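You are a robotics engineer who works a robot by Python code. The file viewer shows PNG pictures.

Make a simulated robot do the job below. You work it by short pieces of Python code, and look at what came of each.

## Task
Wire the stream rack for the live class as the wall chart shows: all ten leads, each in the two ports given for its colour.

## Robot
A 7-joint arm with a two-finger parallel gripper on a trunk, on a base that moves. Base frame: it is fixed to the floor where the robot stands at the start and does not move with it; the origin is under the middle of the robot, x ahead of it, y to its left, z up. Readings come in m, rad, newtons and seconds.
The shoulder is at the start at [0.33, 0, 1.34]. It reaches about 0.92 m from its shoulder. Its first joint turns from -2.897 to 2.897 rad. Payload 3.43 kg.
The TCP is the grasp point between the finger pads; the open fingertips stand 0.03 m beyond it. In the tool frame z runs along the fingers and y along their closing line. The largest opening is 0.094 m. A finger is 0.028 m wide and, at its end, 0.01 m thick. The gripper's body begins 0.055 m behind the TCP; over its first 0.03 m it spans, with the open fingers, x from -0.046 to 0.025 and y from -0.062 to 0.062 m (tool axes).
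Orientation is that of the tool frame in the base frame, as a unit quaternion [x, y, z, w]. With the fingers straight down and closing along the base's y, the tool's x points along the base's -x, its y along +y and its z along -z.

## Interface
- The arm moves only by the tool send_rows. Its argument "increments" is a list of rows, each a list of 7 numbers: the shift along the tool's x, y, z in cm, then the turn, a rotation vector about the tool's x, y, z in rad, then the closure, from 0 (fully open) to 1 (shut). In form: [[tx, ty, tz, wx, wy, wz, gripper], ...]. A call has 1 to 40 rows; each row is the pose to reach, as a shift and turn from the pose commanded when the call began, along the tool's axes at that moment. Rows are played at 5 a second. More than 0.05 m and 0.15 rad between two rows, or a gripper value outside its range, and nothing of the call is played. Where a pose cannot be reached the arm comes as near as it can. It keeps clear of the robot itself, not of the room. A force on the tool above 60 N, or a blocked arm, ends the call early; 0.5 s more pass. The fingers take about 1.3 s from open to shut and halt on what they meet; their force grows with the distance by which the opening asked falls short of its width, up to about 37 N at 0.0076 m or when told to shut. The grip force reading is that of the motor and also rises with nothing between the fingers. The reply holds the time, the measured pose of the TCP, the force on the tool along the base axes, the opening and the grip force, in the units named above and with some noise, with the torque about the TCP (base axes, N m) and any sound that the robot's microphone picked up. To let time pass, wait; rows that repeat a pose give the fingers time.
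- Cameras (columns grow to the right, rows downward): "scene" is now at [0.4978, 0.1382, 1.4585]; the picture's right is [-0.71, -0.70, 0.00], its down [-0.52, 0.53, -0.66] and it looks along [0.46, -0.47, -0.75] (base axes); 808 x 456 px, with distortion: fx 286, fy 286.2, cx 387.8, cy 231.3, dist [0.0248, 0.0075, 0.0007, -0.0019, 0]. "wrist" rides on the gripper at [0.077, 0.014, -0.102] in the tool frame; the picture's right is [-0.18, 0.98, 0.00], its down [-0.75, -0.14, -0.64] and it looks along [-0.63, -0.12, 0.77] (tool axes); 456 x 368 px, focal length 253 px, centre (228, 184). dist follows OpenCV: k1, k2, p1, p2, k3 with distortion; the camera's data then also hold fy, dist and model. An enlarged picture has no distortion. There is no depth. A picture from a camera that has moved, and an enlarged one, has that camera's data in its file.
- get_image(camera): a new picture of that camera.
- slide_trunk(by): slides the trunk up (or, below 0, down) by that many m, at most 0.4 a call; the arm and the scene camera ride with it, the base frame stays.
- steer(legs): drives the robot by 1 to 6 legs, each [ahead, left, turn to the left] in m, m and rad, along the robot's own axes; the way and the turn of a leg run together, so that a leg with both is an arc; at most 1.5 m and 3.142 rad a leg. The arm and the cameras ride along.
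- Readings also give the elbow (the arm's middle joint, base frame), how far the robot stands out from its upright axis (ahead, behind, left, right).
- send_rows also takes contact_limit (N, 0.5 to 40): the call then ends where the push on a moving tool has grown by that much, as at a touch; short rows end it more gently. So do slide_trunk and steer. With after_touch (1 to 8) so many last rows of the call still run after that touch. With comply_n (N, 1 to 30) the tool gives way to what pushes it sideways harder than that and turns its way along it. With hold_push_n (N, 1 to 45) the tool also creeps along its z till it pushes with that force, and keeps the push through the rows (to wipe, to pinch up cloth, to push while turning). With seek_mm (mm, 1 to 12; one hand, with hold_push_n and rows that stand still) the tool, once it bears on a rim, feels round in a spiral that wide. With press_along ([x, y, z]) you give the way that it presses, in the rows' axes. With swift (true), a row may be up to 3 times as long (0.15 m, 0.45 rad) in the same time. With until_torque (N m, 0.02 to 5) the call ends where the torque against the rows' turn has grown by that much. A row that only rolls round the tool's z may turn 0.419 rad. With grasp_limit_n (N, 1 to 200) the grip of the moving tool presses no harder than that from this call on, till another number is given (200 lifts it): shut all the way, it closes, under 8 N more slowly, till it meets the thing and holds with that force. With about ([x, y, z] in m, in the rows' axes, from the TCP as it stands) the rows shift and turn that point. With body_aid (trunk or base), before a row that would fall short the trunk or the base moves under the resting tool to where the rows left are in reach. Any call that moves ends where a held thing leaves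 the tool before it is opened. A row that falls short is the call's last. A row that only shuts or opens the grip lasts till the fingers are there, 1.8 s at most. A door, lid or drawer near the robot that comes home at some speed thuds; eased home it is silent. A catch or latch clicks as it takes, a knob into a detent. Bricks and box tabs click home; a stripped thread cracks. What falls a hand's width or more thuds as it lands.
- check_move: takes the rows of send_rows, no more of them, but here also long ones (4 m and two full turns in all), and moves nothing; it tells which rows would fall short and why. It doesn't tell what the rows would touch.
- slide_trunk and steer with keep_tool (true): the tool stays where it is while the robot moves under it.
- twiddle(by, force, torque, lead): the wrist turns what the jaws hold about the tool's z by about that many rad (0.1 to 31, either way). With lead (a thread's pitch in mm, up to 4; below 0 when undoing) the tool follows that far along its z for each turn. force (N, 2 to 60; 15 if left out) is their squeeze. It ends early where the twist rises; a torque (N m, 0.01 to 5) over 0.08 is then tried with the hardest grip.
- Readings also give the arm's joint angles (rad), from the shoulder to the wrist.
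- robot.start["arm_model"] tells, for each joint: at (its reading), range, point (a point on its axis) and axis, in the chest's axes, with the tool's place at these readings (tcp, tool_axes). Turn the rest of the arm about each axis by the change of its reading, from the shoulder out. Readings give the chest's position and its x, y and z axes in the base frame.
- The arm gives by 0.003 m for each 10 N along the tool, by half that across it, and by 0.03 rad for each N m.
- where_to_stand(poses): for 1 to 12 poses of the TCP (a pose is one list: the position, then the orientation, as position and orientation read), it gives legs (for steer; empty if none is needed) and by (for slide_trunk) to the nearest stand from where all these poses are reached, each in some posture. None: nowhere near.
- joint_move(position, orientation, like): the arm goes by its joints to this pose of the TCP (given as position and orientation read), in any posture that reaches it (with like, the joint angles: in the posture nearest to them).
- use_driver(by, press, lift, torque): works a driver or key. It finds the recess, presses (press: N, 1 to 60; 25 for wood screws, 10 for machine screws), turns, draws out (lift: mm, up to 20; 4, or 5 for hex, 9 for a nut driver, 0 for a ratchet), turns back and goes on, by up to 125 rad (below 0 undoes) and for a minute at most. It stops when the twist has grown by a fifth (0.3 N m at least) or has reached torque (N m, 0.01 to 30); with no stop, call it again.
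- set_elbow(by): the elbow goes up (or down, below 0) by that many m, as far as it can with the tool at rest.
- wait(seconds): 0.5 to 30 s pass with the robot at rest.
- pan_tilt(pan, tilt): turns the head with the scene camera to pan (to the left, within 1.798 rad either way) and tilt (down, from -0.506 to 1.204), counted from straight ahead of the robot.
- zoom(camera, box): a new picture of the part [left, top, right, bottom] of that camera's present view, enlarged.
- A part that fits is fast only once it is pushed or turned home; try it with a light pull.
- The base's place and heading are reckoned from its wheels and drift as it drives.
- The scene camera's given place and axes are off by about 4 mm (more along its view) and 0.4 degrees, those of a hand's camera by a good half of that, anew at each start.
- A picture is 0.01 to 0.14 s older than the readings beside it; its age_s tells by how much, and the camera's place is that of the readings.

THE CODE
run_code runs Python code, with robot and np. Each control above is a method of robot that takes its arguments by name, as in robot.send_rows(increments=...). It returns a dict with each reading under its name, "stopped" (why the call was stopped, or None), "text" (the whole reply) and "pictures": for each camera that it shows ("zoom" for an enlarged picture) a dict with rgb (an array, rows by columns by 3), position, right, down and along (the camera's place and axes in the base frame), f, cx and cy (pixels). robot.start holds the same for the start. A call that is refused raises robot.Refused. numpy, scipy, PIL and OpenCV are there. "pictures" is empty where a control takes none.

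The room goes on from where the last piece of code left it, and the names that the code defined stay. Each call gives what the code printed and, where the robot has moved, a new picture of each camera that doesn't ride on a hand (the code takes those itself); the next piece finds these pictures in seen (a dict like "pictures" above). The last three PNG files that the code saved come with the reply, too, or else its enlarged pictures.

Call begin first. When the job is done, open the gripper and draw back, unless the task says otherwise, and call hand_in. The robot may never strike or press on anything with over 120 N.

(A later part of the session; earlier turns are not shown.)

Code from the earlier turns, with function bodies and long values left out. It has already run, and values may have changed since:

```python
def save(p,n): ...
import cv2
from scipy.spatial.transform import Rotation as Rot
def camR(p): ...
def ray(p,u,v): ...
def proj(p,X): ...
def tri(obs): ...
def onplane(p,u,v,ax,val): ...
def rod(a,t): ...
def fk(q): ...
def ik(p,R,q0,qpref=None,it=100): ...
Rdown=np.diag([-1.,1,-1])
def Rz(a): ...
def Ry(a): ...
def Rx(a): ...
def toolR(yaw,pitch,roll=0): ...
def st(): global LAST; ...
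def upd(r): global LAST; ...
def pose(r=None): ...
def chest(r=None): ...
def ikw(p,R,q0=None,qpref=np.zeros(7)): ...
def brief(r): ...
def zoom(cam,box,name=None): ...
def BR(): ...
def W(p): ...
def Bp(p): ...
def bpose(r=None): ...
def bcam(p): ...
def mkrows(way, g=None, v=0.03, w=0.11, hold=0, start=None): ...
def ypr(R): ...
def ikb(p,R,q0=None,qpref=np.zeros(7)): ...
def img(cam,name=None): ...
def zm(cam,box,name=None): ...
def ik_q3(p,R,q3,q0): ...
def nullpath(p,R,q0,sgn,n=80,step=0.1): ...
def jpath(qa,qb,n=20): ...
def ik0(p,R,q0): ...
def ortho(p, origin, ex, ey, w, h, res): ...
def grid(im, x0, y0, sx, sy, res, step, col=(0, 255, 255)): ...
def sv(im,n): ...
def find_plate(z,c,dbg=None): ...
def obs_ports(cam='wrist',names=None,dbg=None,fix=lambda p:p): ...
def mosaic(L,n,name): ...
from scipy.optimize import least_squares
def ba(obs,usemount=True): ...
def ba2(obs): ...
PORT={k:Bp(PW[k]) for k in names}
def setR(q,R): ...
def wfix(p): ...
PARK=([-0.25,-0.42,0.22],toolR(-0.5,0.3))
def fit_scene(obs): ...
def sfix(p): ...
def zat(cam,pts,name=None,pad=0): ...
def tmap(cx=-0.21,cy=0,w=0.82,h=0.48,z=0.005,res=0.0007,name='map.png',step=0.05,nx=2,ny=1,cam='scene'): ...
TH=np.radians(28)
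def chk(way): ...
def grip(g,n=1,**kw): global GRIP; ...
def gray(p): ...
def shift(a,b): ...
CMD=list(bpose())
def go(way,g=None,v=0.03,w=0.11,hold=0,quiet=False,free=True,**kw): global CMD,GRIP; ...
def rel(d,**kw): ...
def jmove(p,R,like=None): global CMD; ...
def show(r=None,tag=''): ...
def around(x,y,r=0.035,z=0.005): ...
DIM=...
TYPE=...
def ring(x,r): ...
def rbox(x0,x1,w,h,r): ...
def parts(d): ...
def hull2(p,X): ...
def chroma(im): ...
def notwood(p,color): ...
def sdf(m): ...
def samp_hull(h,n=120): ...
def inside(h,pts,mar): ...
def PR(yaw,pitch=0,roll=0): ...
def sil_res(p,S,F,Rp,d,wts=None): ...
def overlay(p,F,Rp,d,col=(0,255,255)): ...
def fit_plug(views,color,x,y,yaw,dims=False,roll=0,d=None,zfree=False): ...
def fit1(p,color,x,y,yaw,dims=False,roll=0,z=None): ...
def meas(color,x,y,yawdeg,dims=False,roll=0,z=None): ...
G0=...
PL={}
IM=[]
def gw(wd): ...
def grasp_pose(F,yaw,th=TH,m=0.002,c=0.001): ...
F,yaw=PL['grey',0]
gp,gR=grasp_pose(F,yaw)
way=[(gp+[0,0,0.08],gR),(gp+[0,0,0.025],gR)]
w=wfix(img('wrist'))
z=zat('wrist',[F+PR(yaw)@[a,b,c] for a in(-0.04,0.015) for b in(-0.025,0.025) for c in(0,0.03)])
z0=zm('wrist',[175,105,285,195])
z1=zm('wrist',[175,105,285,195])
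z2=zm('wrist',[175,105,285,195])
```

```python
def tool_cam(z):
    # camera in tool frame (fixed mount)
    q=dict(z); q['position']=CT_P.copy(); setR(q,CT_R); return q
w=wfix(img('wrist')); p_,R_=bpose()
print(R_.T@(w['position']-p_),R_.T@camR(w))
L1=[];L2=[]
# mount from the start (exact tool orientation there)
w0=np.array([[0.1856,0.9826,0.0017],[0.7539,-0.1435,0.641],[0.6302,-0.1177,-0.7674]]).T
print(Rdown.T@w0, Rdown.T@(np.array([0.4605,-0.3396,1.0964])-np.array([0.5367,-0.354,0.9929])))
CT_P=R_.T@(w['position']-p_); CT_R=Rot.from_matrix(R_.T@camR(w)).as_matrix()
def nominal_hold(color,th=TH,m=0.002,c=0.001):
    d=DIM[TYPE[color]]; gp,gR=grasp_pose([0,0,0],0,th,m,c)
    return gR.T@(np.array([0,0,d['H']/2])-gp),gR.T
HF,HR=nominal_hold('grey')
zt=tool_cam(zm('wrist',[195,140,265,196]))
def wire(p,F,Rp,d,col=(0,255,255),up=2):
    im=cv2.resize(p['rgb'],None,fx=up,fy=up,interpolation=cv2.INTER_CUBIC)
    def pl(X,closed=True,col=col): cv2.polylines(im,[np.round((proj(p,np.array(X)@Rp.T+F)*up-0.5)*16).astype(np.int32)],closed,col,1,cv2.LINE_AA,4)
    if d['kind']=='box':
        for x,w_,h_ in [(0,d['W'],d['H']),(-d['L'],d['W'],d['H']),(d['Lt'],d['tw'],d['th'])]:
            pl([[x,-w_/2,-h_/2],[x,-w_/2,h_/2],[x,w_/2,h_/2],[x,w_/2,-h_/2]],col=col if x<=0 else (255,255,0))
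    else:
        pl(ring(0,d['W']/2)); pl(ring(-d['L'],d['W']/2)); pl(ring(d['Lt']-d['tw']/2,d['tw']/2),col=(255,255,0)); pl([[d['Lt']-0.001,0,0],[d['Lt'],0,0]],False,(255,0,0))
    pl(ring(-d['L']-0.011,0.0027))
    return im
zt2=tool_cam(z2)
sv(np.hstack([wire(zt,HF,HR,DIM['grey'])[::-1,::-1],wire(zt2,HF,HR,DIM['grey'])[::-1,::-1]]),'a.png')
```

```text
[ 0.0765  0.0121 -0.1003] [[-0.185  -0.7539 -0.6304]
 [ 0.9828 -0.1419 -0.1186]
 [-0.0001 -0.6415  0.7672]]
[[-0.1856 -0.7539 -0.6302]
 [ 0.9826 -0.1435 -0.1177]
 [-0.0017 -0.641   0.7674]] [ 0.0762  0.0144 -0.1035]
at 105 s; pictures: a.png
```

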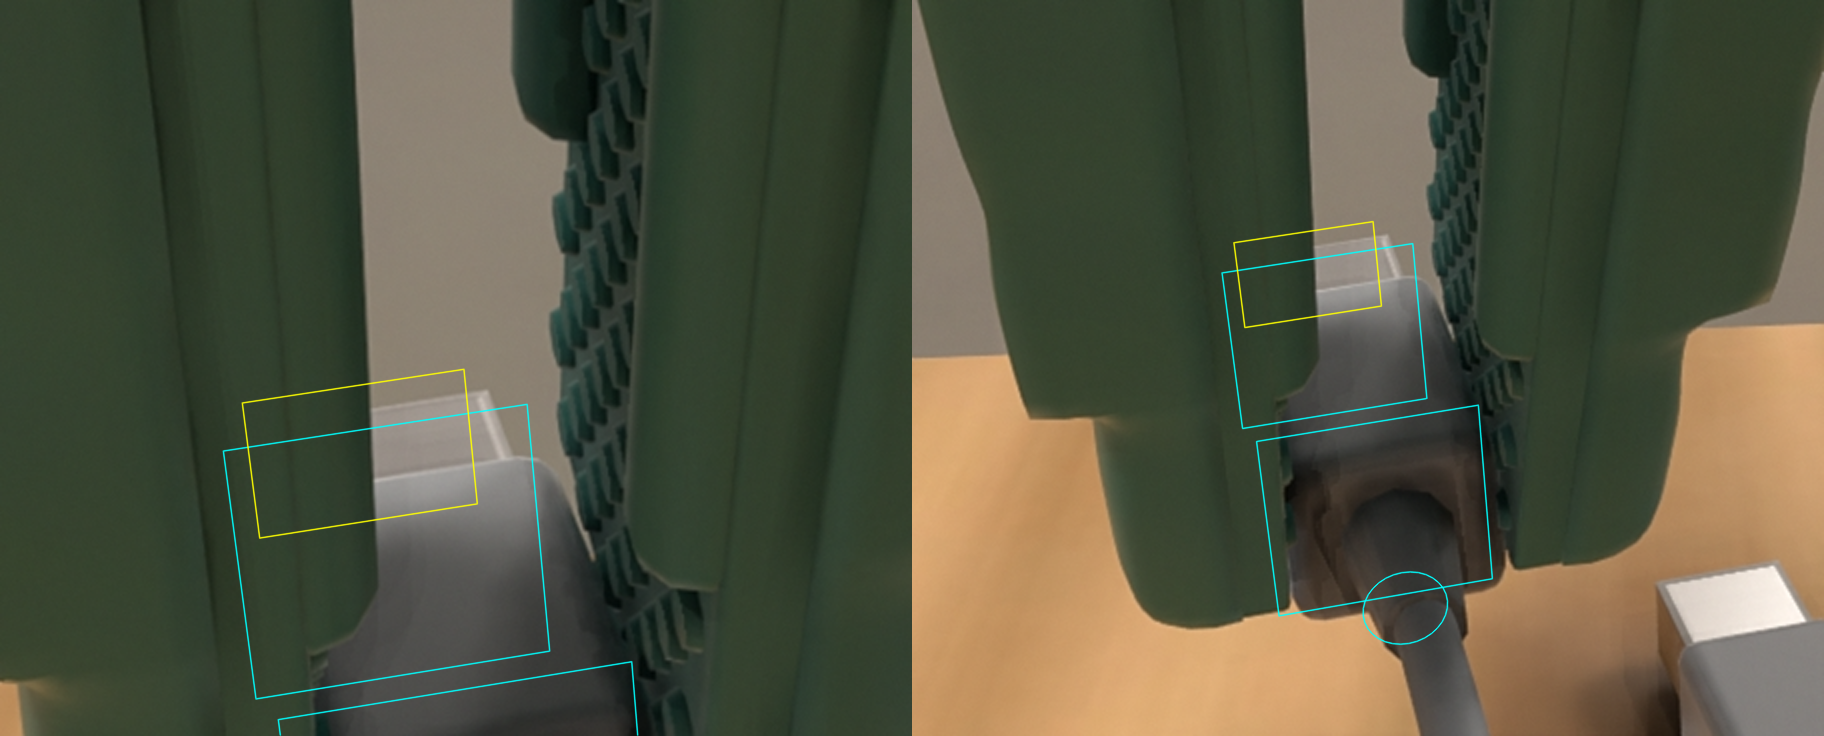

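```python
HF0,HR=nominal_hold('grey'); HF=HF0+HR@np.array([0,-0.0012,-0.0013])
def ins_pose(port,gap,d,roll=0,off=(0,0,0),yaw=0,pitch=0):
    Rp=PR(yaw,pitch,roll); Rt=Rp@HR.T
    tip=PORT[port]+np.array([-gap,0,0])+np.array(off)
    return tip-Rt@(HF+HR@[d['Lt'],0,0]),Rt
d=DIM['grey']
ip,iR=ins_pose('pcNET',0.015,d)
way=[(CMD[0]+[0,0,0.02],CMD[1]),(np.array([-0.16,-0.345,0.10]),iR),(ip+[-0.02,0,0.01],iR),(ip,iR)]
print(chk(way)); go(way,v=0.02,w=0.09,hold=3)
z=zat('scene',[PORT['pcNET']+[a,b,c] for a in(-0.08,0) for b in(-0.025,0.025) for c in(-0.02,0.03)],'a.png')
w=img('wrist'); z1=zm('wrist',[160,110,300,220]); sv(np.hstack([w['rgb'][::-1,::-1],z1['rgb'][::-1,::-1]]),'b.png')
```

```text
every row is in reach
 t 110.3 p [ -55.9 -344.1   62.9] ypr [ 0.  27.8 -0.2] F [ 0.4 -0.2 -0.6] w 0.0139 gf 36.4 elb [-0.44 -0.38  0.44] q [ 1.27  1.29 -2.26  1.54  0.78 -0.51  0.81]
at 110 s; pictures: scene, a.png, b.png
```

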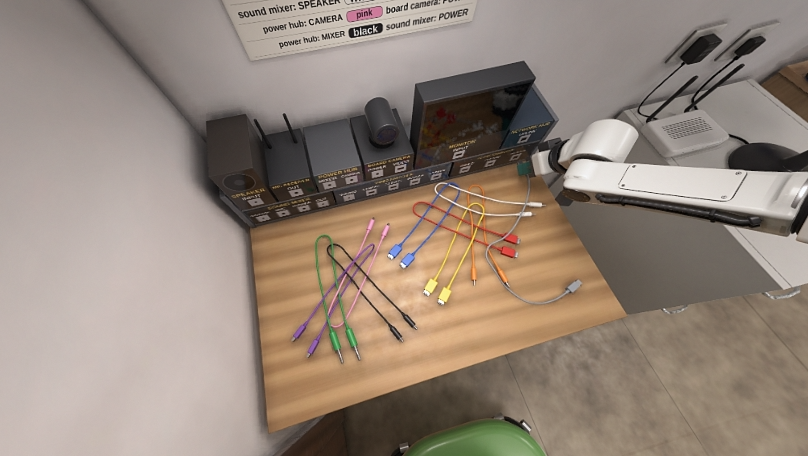

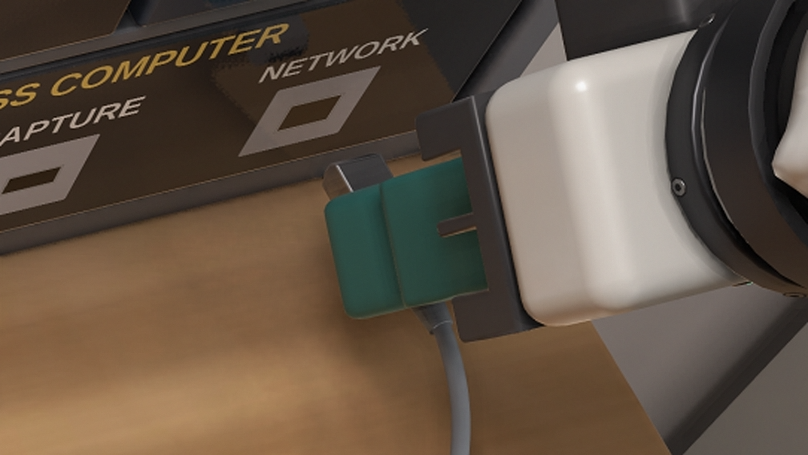

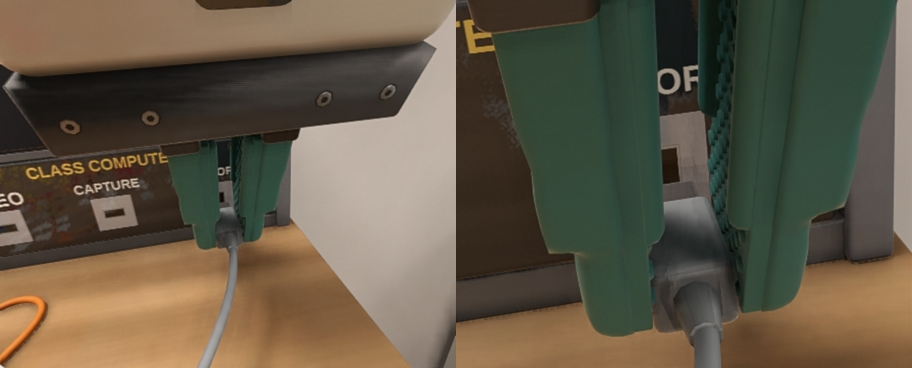

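```python
PDIM={k:[0.0270,0.0250] for k in PORT}
def plate_edges(z,k,dbg=None):
    res=0.00015; c=PORT[k]
    o=ortho(z,c,[0,-1,0],[0,0,-1],0.042,0.040,res); g=cv2.GaussianBlur(o,(0,0),1.2).astype(np.float32)
    mn=g.min(2); sat=(g.max(2)-mn)/(g.max(2)+1); valid=cv2.erode((o.sum(2)>0).astype(np.uint8),np.ones((9,9),np.uint8))>0
    green=(g[...,1]>g[...,0]*1.15)&(g[...,1]>g[...,2]*1.02)
    ny,nx=mn.shape; cu,cv_=(nx-1)/2,(ny-1)/2; hw,hh=PDIM[k][0]/2/res,PDIM[k][1]/2/res; out=[]
    ts=np.arange(-26,27)
    for ax,sg in[(0,1),(0,-1),(1,1),(1,-1)]:
        for s_ in np.linspace(-0.8,0.8,13):
            if ax==0: us=np.round(cu+sg*hw).astype(int)+sg*ts; vs=np.full_like(us,int(round(cv_+s_*hh)))
            else: vs=np.round(cv_+sg*hh).astype(int)+sg*ts; us=np.full_like(vs,int(round(cu+s_*hw)))
            pr=mn[vs,us]; gr=np.r_[0,0,pr[:-4]-pr[4:],0,0]; gr[:7]=0;gr[-7:]=0; i=int(np.argmax(gr))
            if gr[i]<10 or i<8 or i>len(ts)-9: continue
            a,b=pr[i-7:i-4].mean(),pr[i+5:i+8].mean()
            if a<1.3*b or sat[vs[i-6],us[i-6]]>0.36 or green[vs[i+6],us[i+6]] or sat[vs[i+6],us[i+6]]>0.55 or not valid[vs[i-7:i+8],us[i-7:i+8]].all(): continue
            t=np.clip((pr[i-5:i+6]-b)/(a-b),0,1).sum()-5.5
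            u=us[i]+(sg*t if ax==0 else 0); v=vs[i]+(sg*t if ax==1 else 0)
            X=c+np.array([0,-(u-cu)*res,-(v-cv_)*res]); dd=camR(z).T@(X-z['position'])
            out.append((k,ax+1,-sg,dd/dd[2])); cv2.circle(o,(int(round(u)),int(round(v))),2,(255,0,0),-1)
    if dbg is not None: dbg.append(o[::2,::2])
    return out
def localize(near=None,nmax=4,dbg=None,verbose=False,ret_edges=False):
    w=wfix(img('wrist')); cand=[]
    for k,c in PORT.items():
        if (c-w['position'])@w['along']<0.03: continue
        u,v=proj(w,c)
        if 10<u<446 and 10<v<235: cand.append((np.linalg.norm(c-(near if near is not None else bpose()[0])),k))
    Ed=[]
    for _,k in sorted(cand)[:nmax]:
        cor=proj(w,[PORT[k]+[0,a*0.021,b*0.02] for a in(-1,1) for b in(-1,1)])
        z=wfix(zm('wrist',[max(0,cor[:,0].min()),max(0,cor[:,1].min()),min(456,cor[:,0].max()),min(368,cor[:,1].max())]))
        Ed+=plate_edges(z,k,dbg)
    Dn=np.array([e[3] for e in Ed]); axi=np.array([e[1] for e in Ed]); tg=np.array([PORT[e[0]][e[1]]+e[2]*PDIM[e[0]][e[1]-1]/2 for e in Ed])
    R0_=camR(w); o0=w['position']
    def rs(x):
        dd=Dn@(Rot.from_rotvec(x[3:]/1000).as_matrix()@R0_).T; o=o0+x[:3]/1000
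        X=o+dd*(-o[0]/dd[:,0])[:,None]; return (X[np.arange(len(X)),axi]-tg)*1000
    x=np.zeros(6)
    for sc in (2,1,0.5,0.3,0.2,0.2):
        wt=1/(1+(rs(x)/sc)**2)
        x=least_squares(lambda x:np.r_[rs(x)*wt/0.4,x[:3]/1.0,x[3:]/2.5],x).x
    r_=rs(x); inl=np.abs(r_)<0.3
    Rc=Rot.from_rotvec(x[3:]/1000).as_matrix()@R0_; oc=o0+x[:3]/1000
    Rt=Rc@CT_R.T; pt=oc-Rt@CT_P
    if verbose: print('loc',np.round(x,2),'inl',int((inl&(axi==1)).sum()),int((inl&(axi==2)).sum()),'/',len(r_),'rms',round(float(np.sqrt(np.mean(r_[inl]**2))),3))
    if ret_edges: return pt,Rt,Ed,r_
    return pt,Rt,(int((inl&(axi==1)).sum()),int((inl&(axi==2)).sum()))
D=[];pt,Rt,Ed,r_=localize(PORT['pcNET'],dbg=D,verbose=True,ret_edges=True); mosaic(D,6,'a.png')
for key in sorted(set(e[:3] for e in Ed)):
    m=np.array([e[:3]==key for e in Ed]); print(key,m.sum(),np.round(np.median(r_[m]),2))
print((pt+Rt@(HF+HR@[d['Lt'],0,0])-PORT['pcNET'])*1000,np.degrees(ypr(Rt)))
```

```text
loc [ 0.55  0.76  0.17  0.91 -0.81  0.52] inl 26 31 / 58 rms 0.053
('pcCAP', 1, -1) 13 0.01
('pcCAP', 1, 1) 11 -0.02
('pcCAP', 2, -1) 13 -0.08
('pcCAP', 2, 1) 13 0.07
('pcNET', 1, -1) 2 -0.04
('pcNET', 2, -1) 2 0.54
('pcNET', 2, 1) 4 0.04
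[-17.4371  -1.4093   0.4038] [-0.1015 28.1021 -0.341 ]
at 110 s; pictures: a.png
```

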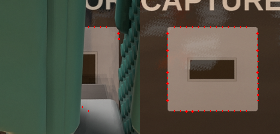

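```python
def tip_of(pt,Rt,d): return pt+Rt@(HF+HR@[d['Lt'],0,0])
def align(port,gap,d,roll=0,n=7,tol=0.35,off=(0,0,0),pitch=0,yaw=0):
    global CMD
    tp,tR=ins_pose(port,gap,d,roll,off,yaw,pitch)
    for i in range(n):
        pt,Rt,ni=localize(PORT[port])
        e=(tip_of(pt,Rt,d)-PORT[port]-np.array(off)+[gap,0,0]); er=Rot.from_matrix(tR@Rt.T).as_rotvec()
        print('  err',np.round(e*1000,2),np.round(np.degrees(er),2),ni)
        if np.abs(e[1:]).max()<tol/1000 and abs(e[0])<0.0012 and np.linalg.norm(er)<0.01: return True
        if i==n-1: return False
        k=1.0 if i==0 else 0.7
        dR=Rot.from_rotvec(er*k if np.linalg.norm(er)>0.005 else 0*er).as_matrix()
        tipv=Rt@(HF+HR@[d['Lt'],0,0])
        go((CMD[0]-np.where(np.abs(e)>0.003,1,k)*e+tipv-dR@tipv,dR@CMD[1]),v=0.005,hold=2,quiet=True,free=False)
def portview(port,d,name='a.png',scene=True):
    pt,Rt,ni=localize(PORT[port]); tipc=proj(tool_cam(img('wrist')),HF+HR@[d['Lt'],0,0])
    z=tool_cam(zm('wrist',[tipc[0]-31,tipc[1]-30,tipc[0]+31,tipc[1]+20]))
    im=wire(z,HF,HR,d,up=1)
    X=(np.array([PORT[port]+[0,a*d['tw']/2,b*d['th']/2] for a,b in[(-1,-1),(-1,1),(1,1),(1,-1)]])-pt)@Rt
    for u,v in proj(z,X): cv2.circle(im,(int(u),int(v)),2,(255,0,255),-1)
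    im=im[::-1,::-1]
    if scene:
        zs=zat('scene',[PORT[port]+[a,b,c] for a in(-0.045,0) for b in(-0.02,0.02) for c in(-0.015,0.02)])
        s_=overlay(zs,pt+Rt@HF,Rt@HR,d); im=np.hstack([im,cv2.resize(s_,(654,368),interpolation=cv2.INTER_AREA)])
    sv(im,name); print('tip',np.round((tip_of(pt,Rt,d)-PORT[port])*1000,2),ni)
align('pcNET',0.004,d); portview('pcNET',d)
```

```text
err [-13.42  -1.41   0.41] [0.34 0.1  0.1 ] (26, 30)
  err [ 0.58  0.65 -0.81] [-0.21  0.06  0.12] (26, 32)
  err [ 0.53 -0.37 -0.37] [-0.18  0.08  0.09] (26, 31)
  err [0.24 0.86 0.16] [-0.22  0.14  0.06] (26, 30)
  err [ 0.36  0.01 -0.48] [-0.18  0.11  0.03] (26, 30)
  err [ 0.54 -0.03  0.07] [-0.18  0.11  0.03] (26, 30)
tip [-3.45 -0.03  0.07] (26, 31)
at 114 s; pictures: scene, a.png
```

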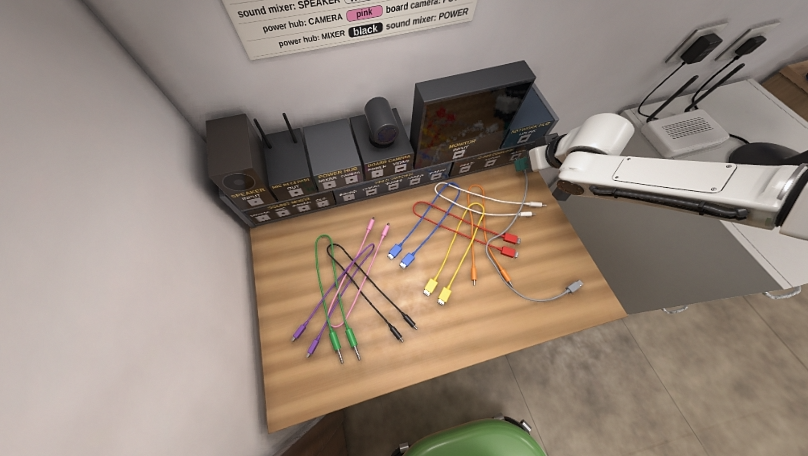

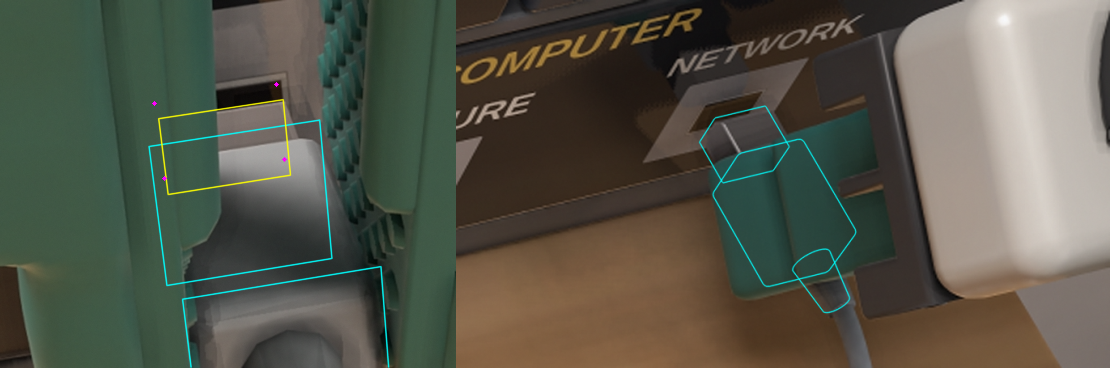

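```python
def where(port,d):
    pt,Rt,ni=localize(PORT[port]); e=(tip_of(pt,Rt,d)-PORT[port])*1000; print('  tip',np.round(e,2),np.round(np.degrees(ypr(Rt)),1),ni); return e
rel([0.016,0,0],v=0.0007,contact_limit=6,free=False); where('pcNET',d)
```

```text
t 118.8 p [ -31.8 -342.1   62.2] ypr [-0.1 27.4  0.4] F [-0.7 -0.1  0.4] w 0.0139 gf 37.0 elb [-0.41 -0.37  0.43] q [ 1.2   1.28 -2.22  1.46  0.9  -0.51  0.73] STOP
   >> stopped in row 20: the force on the tool changed by as much as was asked; the commanded pose now lies on the row's line, as far along as the tool got
  tip [ 7.15 -0.23 -0.22] [ 0.  27.6  0.3] (26, 31)
at 119 s; pictures: scene, 415_zoom.png, 416_zoom.png
```

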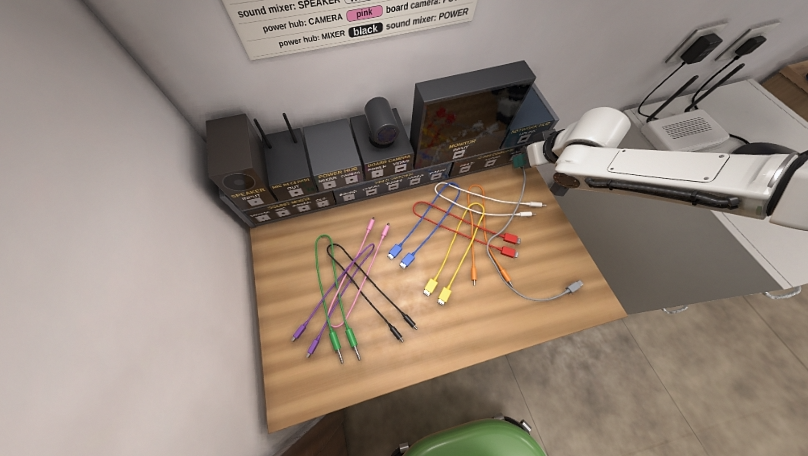

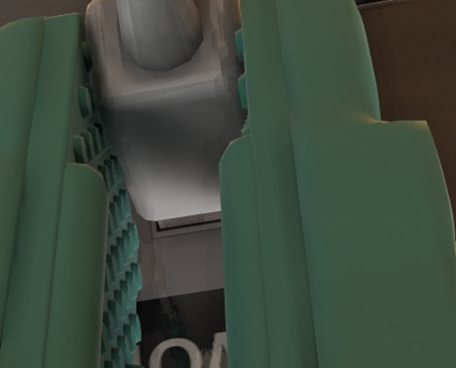

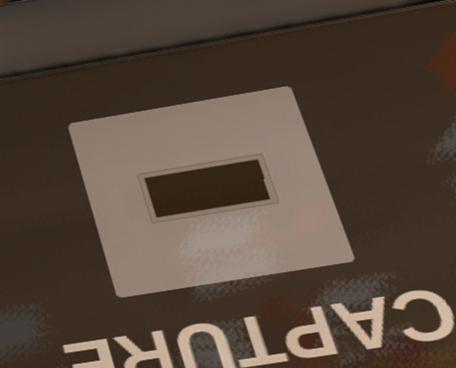

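```python
rel([0.010,0,0],v=0.0006,contact_limit=16,free=False); where('pcNET',d)
r=upd(robot.wait(seconds=0.5)); show()
portview('pcNET',d)
```

```text
t 122.4 p [ -24.3 -343.    63.2] ypr [-0.1 27.3  0.2] F [-10.1   1.1   0.3] w 0.0139 gf 36.4 elb [-0.4  -0.37  0.43] q [ 1.18  1.28 -2.21  1.44  0.92 -0.51  0.72] 
   >> heard: snap
  tip [12.82 -0.21 -0.36] [-0.  27.3  0.2] (26, 29)
 t 122.9 p [ -24.3 -343.    63.2] ypr [-0.1 27.3  0.2] F [-10.3   1.4  -0. ] w 0.0139 gf 37.1 elb [-0.4  -0.37  0.43] q [ 1.18  1.28 -2.21  1.44  0.92 -0.51  0.72] 
tip [12.85 -0.21 -0.36] (26, 29)
at 123 s; pictures: scene, a.png
```

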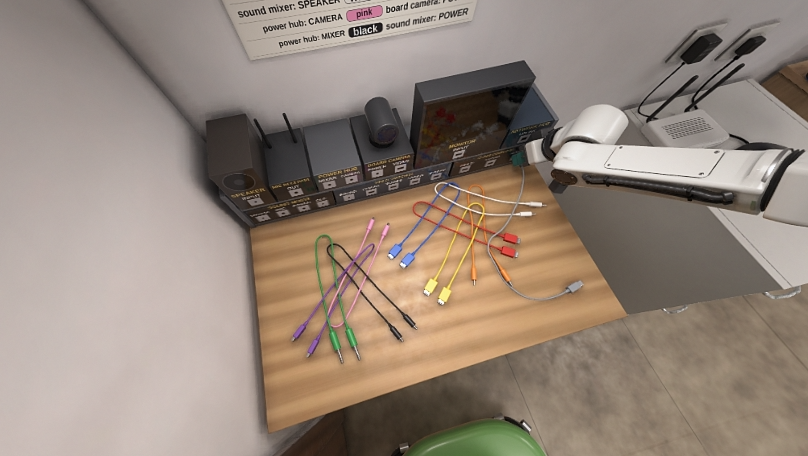

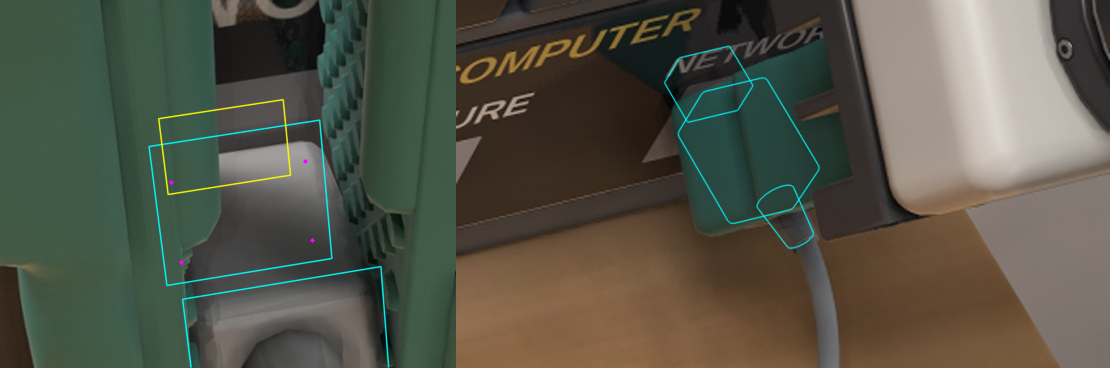

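```python
rel([-0.0035,0,0],v=0.001,hold=2,free=False); where('pcNET',d)
rel([-0.002,0,0],v=0.0005,hold=2,free=False,contact_limit=4); where('pcNET',d)
```

```text
t 124.2 p [ -24.4 -343.    63. ] ypr [-0.1 27.7  0.3] F [-3.4  1.  -1.7] w 0.0139 gf 37.2 elb [-0.41 -0.37  0.43] q [ 1.19  1.28 -2.21  1.44  0.91 -0.51  0.72] 
  tip [12.53 -0.36 -0.13] [ 0.  27.7  0.2] (26, 29)
 t 125.6 p [ -24.6 -342.9   62.9] ypr [-0.1 28.   0.2] F [ 2.3 -0.5 -2. ] w 0.0139 gf 37.3 elb [-0.41 -0.36  0.43] q [ 1.19  1.27 -2.21  1.44  0.89 -0.51  0.73] 
  tip [12.77 -0.28 -0.31] [-0.1 28.   0.3] (26, 31)
at 126 s; pictures: scene, 434_zoom.png, 437_zoom.png, 438_zoom.png
```

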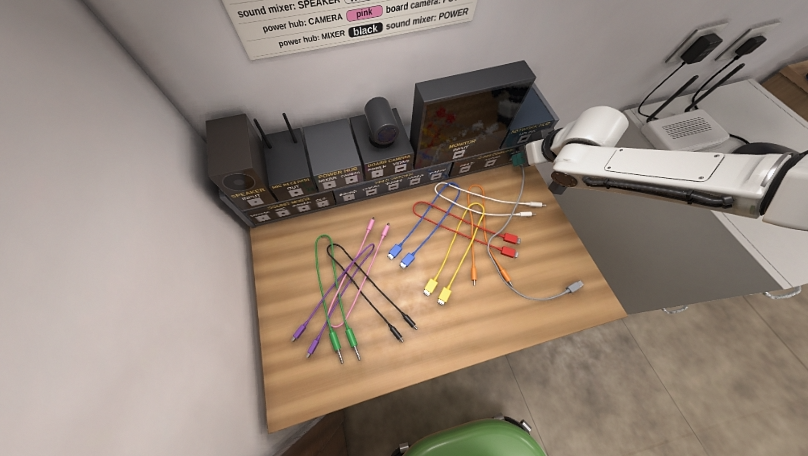

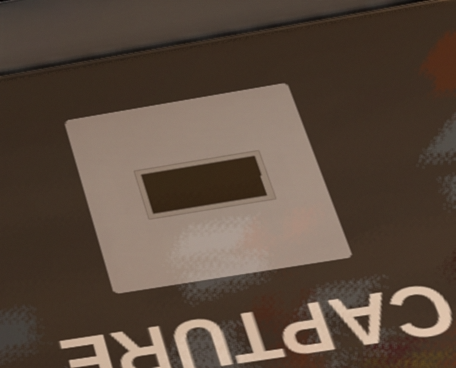

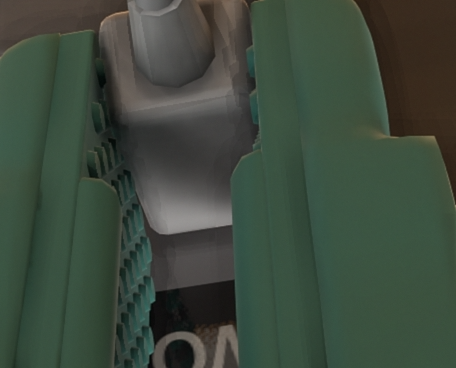

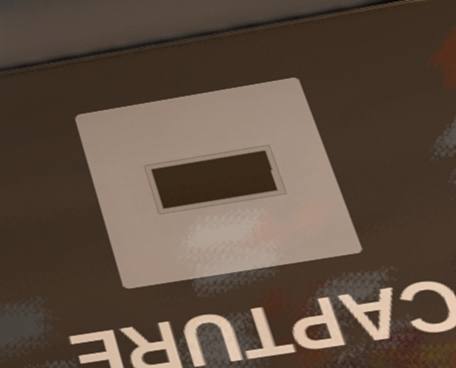

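```python
_loc=localize
def localize(*a,**k):
    r=_loc(*a,**k); sv(np.zeros((4,4,3),np.uint8),'z.png'); return r
grip(gw(0.024),n=1)
go((CMD[0]+[-0.02,0,0.04],CMD[1]),v=0.01)
go([(CMD[0]+[-0.05,0,0.06],CMD[1]),PARK])
z=zat('scene',[PORT['pcNET']+[a,b,c] for a in(-0.06,0) for b in(-0.025,0.025) for c in(-0.02,0.02)],'a.png')
M=tmap(res=0.0009)
```

```text
t 126.4 p [ -26.3 -344.2   62.7] ypr [-0.1 28.   0.2] F [ 1.5  0.1 -1. ] w 0.0237 gf 0.1 elb [-0.41 -0.37  0.43] q [ 1.2   1.27 -2.21  1.45  0.89 -0.51  0.73] 
 t 127.8 p [ -48.2 -343.1  103.7] ypr [-0.1 28.   0.2] F [ 0.5  0.4 -0.1] w 0.0237 gf 0.0 elb [-0.44 -0.39  0.45] q [ 1.29  1.34 -2.19  1.62  0.86 -0.58  0.76] 
 t 130.2 p [-251.  -420.1  219.7] ypr [-28.4  17.6   0.1] F [-0.9  0.6 -0.3] w 0.0237 gf 0.0 elb [-0.61 -0.42  0.57] q [ 1.77  1.64 -2.16  2.16  0.97 -0.88  1.09]
at 130 s; pictures: scene, a.png, map.png
```

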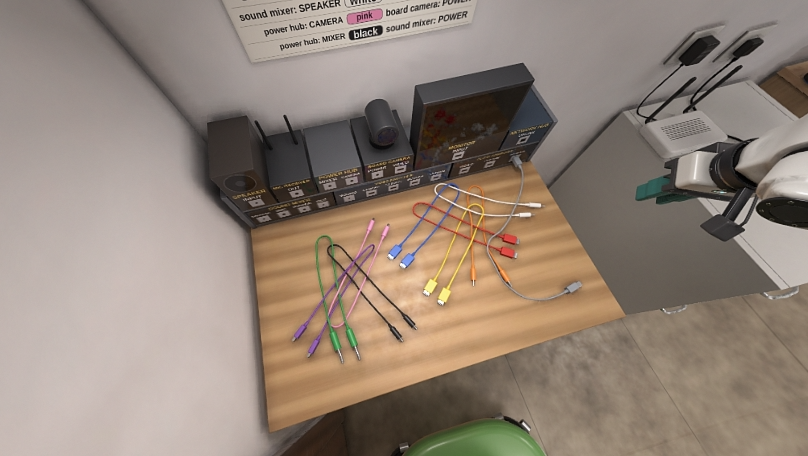

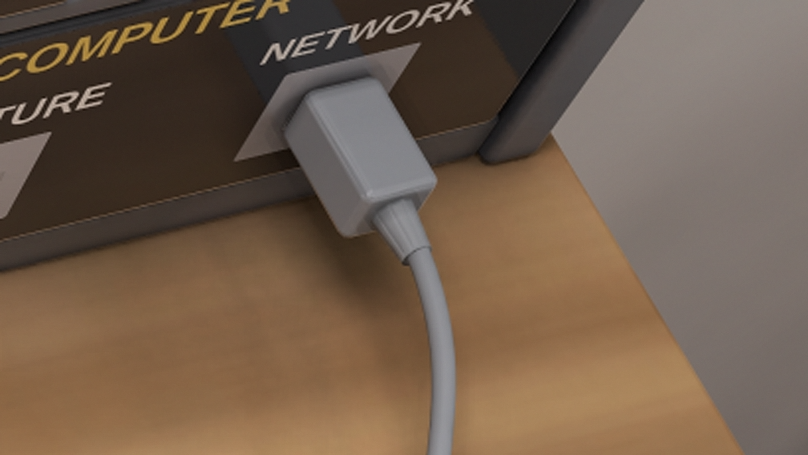

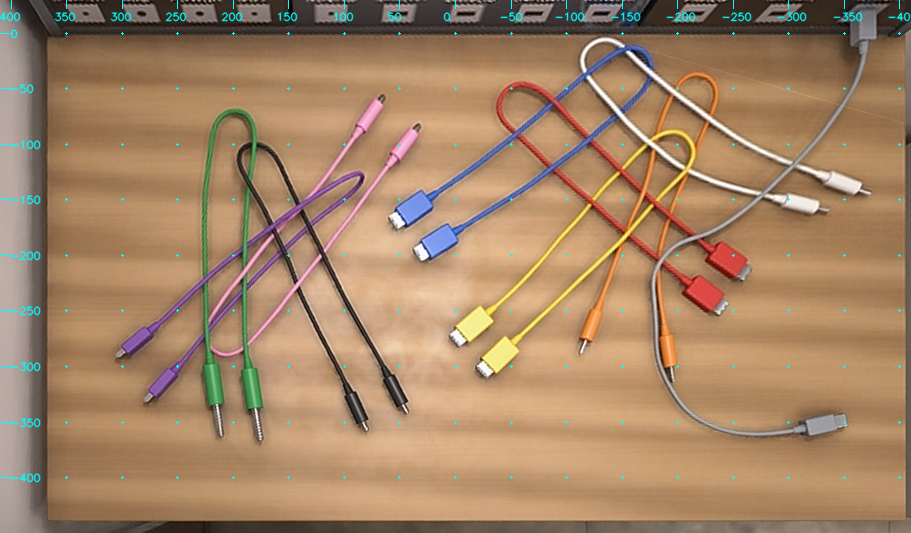

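```python
M=tmap(cx=-0.135,cy=-0.16,w=0.36,h=0.27,res=0.00033,nx=2,ny=2,name='a.png')
M=tmap(cx=-0.19,cy=0.16,w=0.28,h=0.28,res=0.00035,nx=2,ny=2,name='b.png')
```

```text
at 130 s; pictures: a.png, b.png
```

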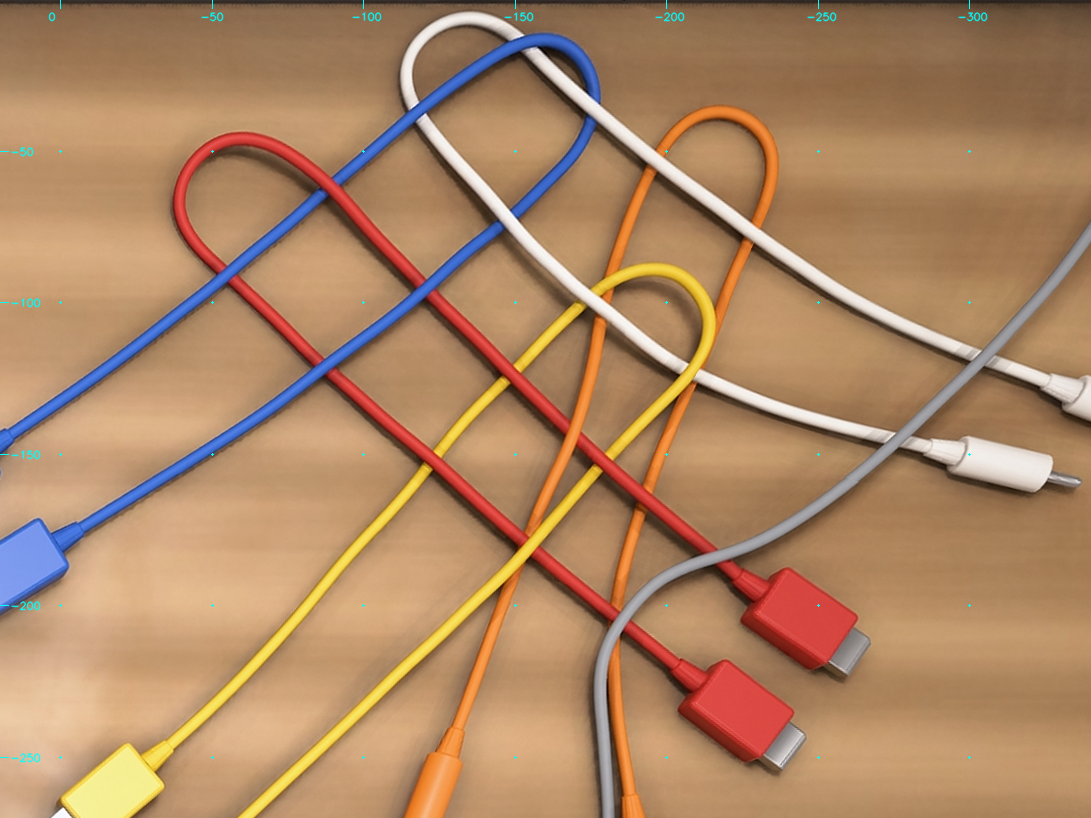

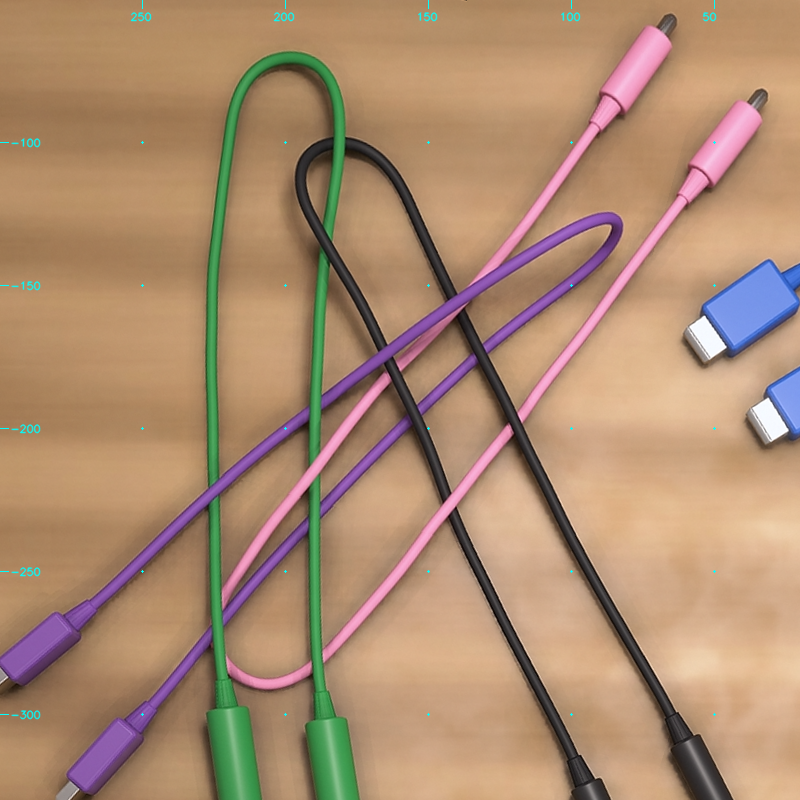

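```python
YOFF=-0.0011
def go_long(way,**kw):
    # splits a long way into calls of at most 38 rows
    cur=[]
    for wp in way:
        if cur and len(mkrows(cur+[wp],v=kw.get('v',0.03),w=kw.get('w',0.11),hold=kw.get('hold',0),start=CMD))>40:
            r=go(cur,**{**kw,'quiet':True}); cur=[]
            if r['stopped']: return r
        cur.append(wp)
    return go(cur,**kw)
def yaw_way(p1,yaw1,th,p0=None,yaw0=None,roll1=0,th0=None,roll0=None):
    # way from the commanded pose with the yaw going linearly (no wrap)
    y0,t0,r0=ypr(CMD[1]); y0=y0 if yaw0 is None else yaw0; p0=CMD[0] if p0 is None else np.array(p0)
    t0=t0 if th0 is None else th0; r0=r0 if roll0 is None else roll0
    n=max(1,int(np.ceil(abs(yaw1-y0)/0.6)))
    return [(p0+(np.array(p1)-p0)*i/n,toolR(y0+(yaw1-y0)*i/n,t0+(th-t0)*i/n,r0+(roll1-r0)*i/n)) for i in range(1,n+1)]
def holdview(d,name='a.png',extra=None):
    tc=tool_cam(img('wrist')); tipc=proj(tc,HF+HR@[d['Lt'],0,0]); rc=proj(tc,HF+HR@[-d['L'],0,0])
    z=tool_cam(zm('wrist',[tipc[0]-31,tipc[1]-36,tipc[0]+31,tipc[1]+14]))
    z2=tool_cam(zm('wrist',[rc[0]-55,rc[1]-40,rc[0]+55,rc[1]+50]))
    ims=[wire(z,HF,HR,d,up=1)[::-1,::-1],wire(z2,HF,HR,d,up=1)[::-1,::-1]]
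    sv(np.hstack(ims+(extra or [])),name); print('px/mm',round(z['f']/np.linalg.norm(HF+HR@[d['Lt'],0,0]-CT_P)/1000,1))
    return z
def above(F,yaw,th=TH,m=0.0025,h=0.02,roll=0):
    gp,gR=grasp_pose(F,yaw,th,m,0); gp=gp-gR@[0,YOFF,0]
    return gp+[0,0,h],gR
def preview(color,F,yaw,name='b.png',roll=0):
    z=zat('wrist',[F+PR(yaw)@[a,b,c] for a in(-0.05,0.015) for b in(-0.03,0.03) for c in(0,0.03)])
    im=overlay(z,F,PR(yaw,0,roll),DIM[TYPE[color]])[::-1,::-1]
    if name: sv(im,name)
    return im
def grab(color,F,yaw,th=TH,m=0.0025,lift=0.02):
    global HF,HR,CMD,d
    d=DIM[TYPE[color]]
    gp,gR=above(F,yaw,th,m,0)
    pre=preview(color,F,yaw,None)
    r=go([(gp+[0,0,0.005],gR)],v=0.005,contact_limit=4,quiet=True)
    if r['stopped']: sv(pre,'a.png'); print('stopped early'); return False
    r=go([(gp-[0,0,0.004],gR)],v=0.0008,contact_limit=2.2,quiet=True)
    c=bpose()[0][2]-gp[2]; print('touch at',round(c*1000,1),'mm')
    if c>0.002 or not r['stopped']: sv(pre,'a.png'); print('odd touch'); return False
    grip(1.0)
    HF,HR=nominal_hold(color,th,m,0.0004); HF=HF+[0,YOFF,0]
    rel([0,0,lift],v=0.007,hold=1)
    holdview(d,extra=[pre]); return True
F,yaw,im=meas('grey',-348,-333,-76); sv(im,'b.png')
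gp,gR=above(F,yaw)
way=[(gp+[0,0,0.06],gR),(gp,gR)]; print(chk(way)); go(way,g=gw(0.028),hold=2)
grab('grey',F,yaw,m=0.003)
```

```text
grey [-350.6 -337.2    7. ] -79.4 err 0.33 
every row is in reach
 t 132.9 p [-353.8 -308.4   53. ] ypr [-79.5  28.3   0.1] F [ 0.6 -0.3 -0.5] w 0.028 gf 0.0 elb [-0.67 -0.33  0.34] q [ 2.    1.01 -2.56  2.13  0.06 -1.47  2.08] 
 t 136.2 p [-354.7 -309.9   33.2] ypr [-79.4  28.3   0.1] F [0.2 0.2 0.7] w 0.028 gf 0.7 elb [-0.69 -0.29  0.31] q [ 2.1   0.92 -2.56  2.07  0.   -1.44  1.97] STOP
   >> stopped in row 8: the force on the tool changed by as much as was asked; the commanded pose now lies on the row's line, as far along as the tool got
touch at 0.1 mm
 t 136.9 p [-354.7 -309.9   33.2] ypr [-79.5  28.2   0. ] F [-0.1  0.2  1. ] w 0.0136 gf 37.0 elb [-0.68 -0.3   0.32] q [ 2.1   0.92 -2.56  2.07  0.   -1.44  1.97] 
 t 137.9 p [-355.3 -310.2   53.6] ypr [-79.4  28.3   0.1] F [-0.5 -0.5 -0.9] w 0.0136 gf 36.9 elb [-0.69 -0.3   0.32] q [ 2.11  0.93 -2.54  2.13  0.02 -1.49  1.96] 
px/mm 10.6
at 138 s; pictures: scene, b.png, a.png
```

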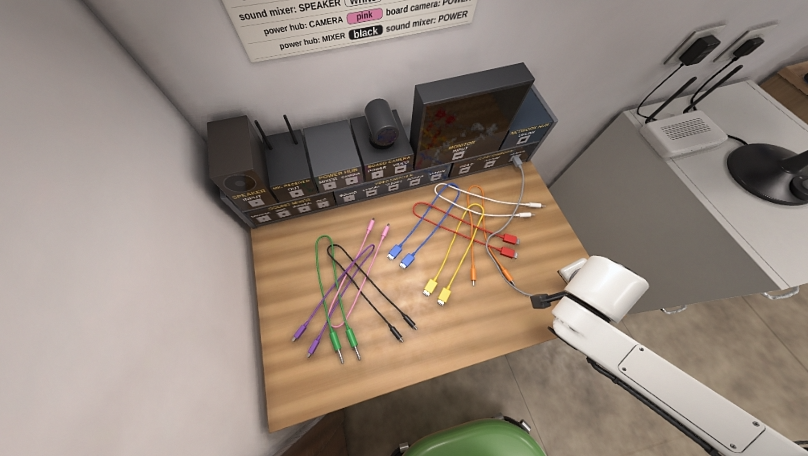

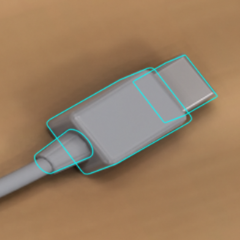

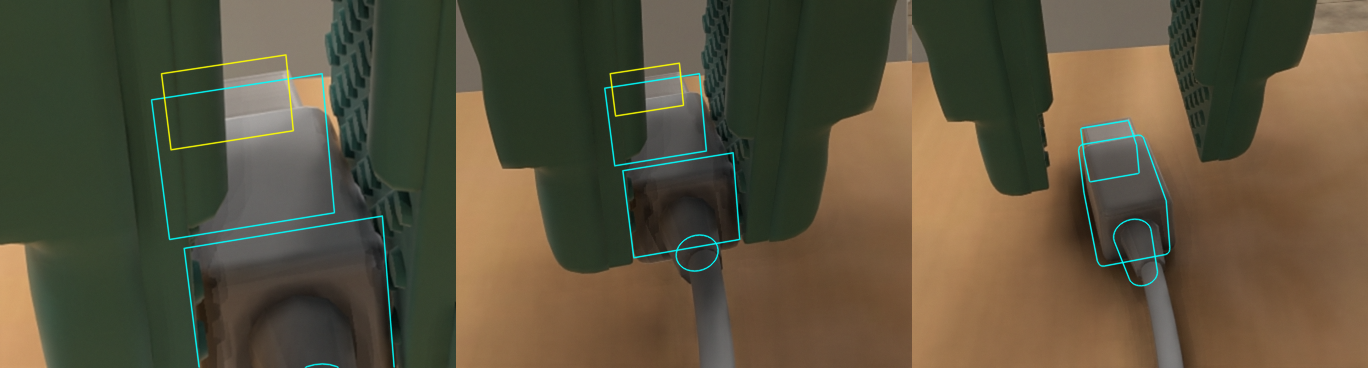

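```python
DIM['grey'].update(L=.0245,W=.015,H=.013,Lt=.0125)
gp,gR=above(F,yaw,m=0.003,h=0)
go((gp+[0,0,0.0008],gR),v=0.004,contact_limit=3)
grip(gw(0.024))
rel([0,0,0.012],v=0.006,hold=2)
F2=F-PR(yaw)[:,0]*0.0035; F2[2]=0.0065
gp,gR=above(F2,yaw,m=0.002,h=0.012); go((gp,gR),hold=2)
grab('grey',F2,yaw,m=0.002)
```

```text
t 139.4 p [-354.4 -307.5   32.9] ypr [-79.4  27.8   0.2] F [-0.6  0.1  0. ] w 0.0136 gf 37.0 elb [-0.68 -0.29  0.31] q [ 2.11  0.91 -2.56  2.07  0.   -1.44  1.96] 
 t 140.4 p [-354.8 -307.3   33. ] ypr [-79.4  27.8   0.2] F [-0.1 -0.1  0.1] w 0.0236 gf 0.1 elb [-0.68 -0.29  0.31] q [ 2.11  0.91 -2.56  2.07  0.   -1.44  1.96] 
 t 141.3 p [-354.9 -307.6   44.7] ypr [-79.4  27.8   0.2] F [0. 0. 0.] w 0.0236 gf 0.1 elb [-0.69 -0.3   0.32] q [ 2.11  0.92 -2.55  2.11  0.01 -1.47  1.96] 
 t 142.0 p [-356.4 -304.7   44.3] ypr [-79.4  27.8   0.2] F [0.1 0.5 0.1] w 0.0236 gf 0.1 elb [-0.69 -0.29  0.32] q [ 2.12  0.92 -2.56  2.11  0.01 -1.47  1.96] 
 t 145.2 p [-355.3 -304.6   33. ] ypr [-79.4  27.8   0.1] F [ 0.2 -0.2  0.8] w 0.0236 gf 0.1 elb [-0.69 -0.28  0.31] q [ 2.13  0.89 -2.56  2.07 -0.01 -1.45  1.94] STOP
   >> stopped in row 9: the force on the tool changed by as much as was asked; the commanded pose now lies on the row's line, as far along as the tool got
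touch at -0.1 mm
 t 146.2 p [-355.1 -304.6   33.1] ypr [-79.4  27.8   0.1] F [ 0.1 -0.1  1.2] w 0.0135 gf 37.5 elb [-0.69 -0.28  0.31] q [ 2.13  0.89 -2.56  2.07 -0.01 -1.45  1.94] 
 t 147.2 p [-355.2 -304.3   53.3] ypr [-79.4  27.8   0.1] F [0.3 0.4 0.3] w 0.0135 gf 36.8 elb [-0.69 -0.29  0.31] q [ 2.14  0.91 -2.54  2.13  0.   -1.5   1.92] 
px/mm 10.6
at 147 s; pictures: scene, a.png
```

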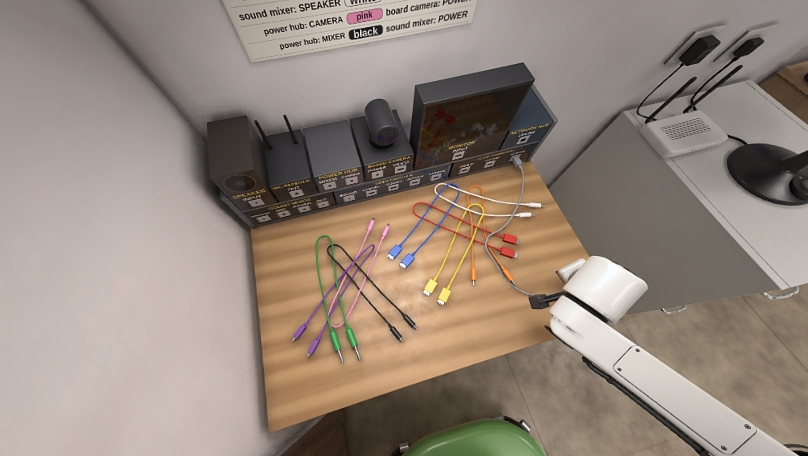

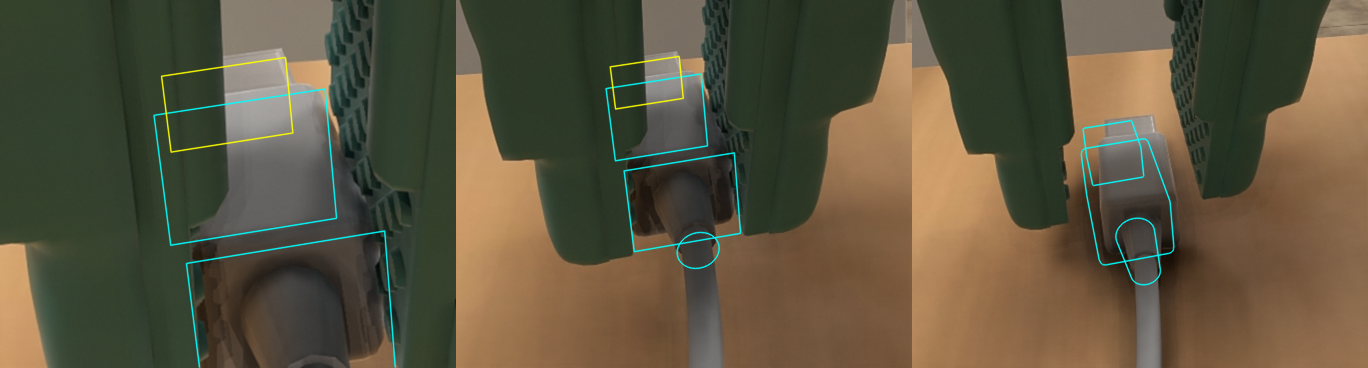

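```python
HF=HF+HR@np.array([0.0012,0.0002,0.0003])
ip,iR=ins_pose('netUP',0.015,d)
way=[(CMD[0]+[0.02,0.02,0.10],CMD[1]),(np.array([-0.32,-0.33,0.27]),toolR(-0.8,TH)),(np.array([-0.27,-0.44,0.29]),toolR(0,TH))]
print(chk(way)); go_long(way,v=0.02,w=0.09,hold=2)
img('scene','b.png')
way=[(np.array([-0.15,-0.43,0.20]),iR),(ip+[-0.02,0,0.01],iR),(ip,iR)]
print(chk(way)); go_long(way,v=0.02,w=0.09,hold=3)
align('netUP',0.005,d,n=3); portview('netUP',d)
```

```text
every row is in reach
 t 152.4 p [-270.5 -440.9  290. ] ypr [-0.1 27.9 -0. ] F [ 0.  -0.3 -0.6] w 0.0135 gf 37.0 elb [-0.64 -0.31  0.31] q [ 1.99  0.79 -1.31  2.18  1.03 -1.67 -0.1 ] 
every row is in reach
 t 156.7 p [ -57.5 -333.1  132.1] ypr [-0.1 27.9 -0. ] F [ 0.1 -0.2 -0.1] w 0.0135 gf 36.6 elb [-0.49 -0.28  0.28] q [ 1.41  0.67 -1.43  1.69  0.63 -1.27  0.1 ] 
  err [-10.39  -0.51  -1.07] [0.25 0.05 0.11] (79, 70)
  err [-0.53  0.18  0.6 ] [0.21 0.05 0.05] (78, 70)
  err [ 0.57 -0.    0.09] [0.18 0.08 0.04] (78, 70)
tip [-4.43 -0.    0.09] (78, 70)
at 159 s; pictures: scene, b.png, a.png
```

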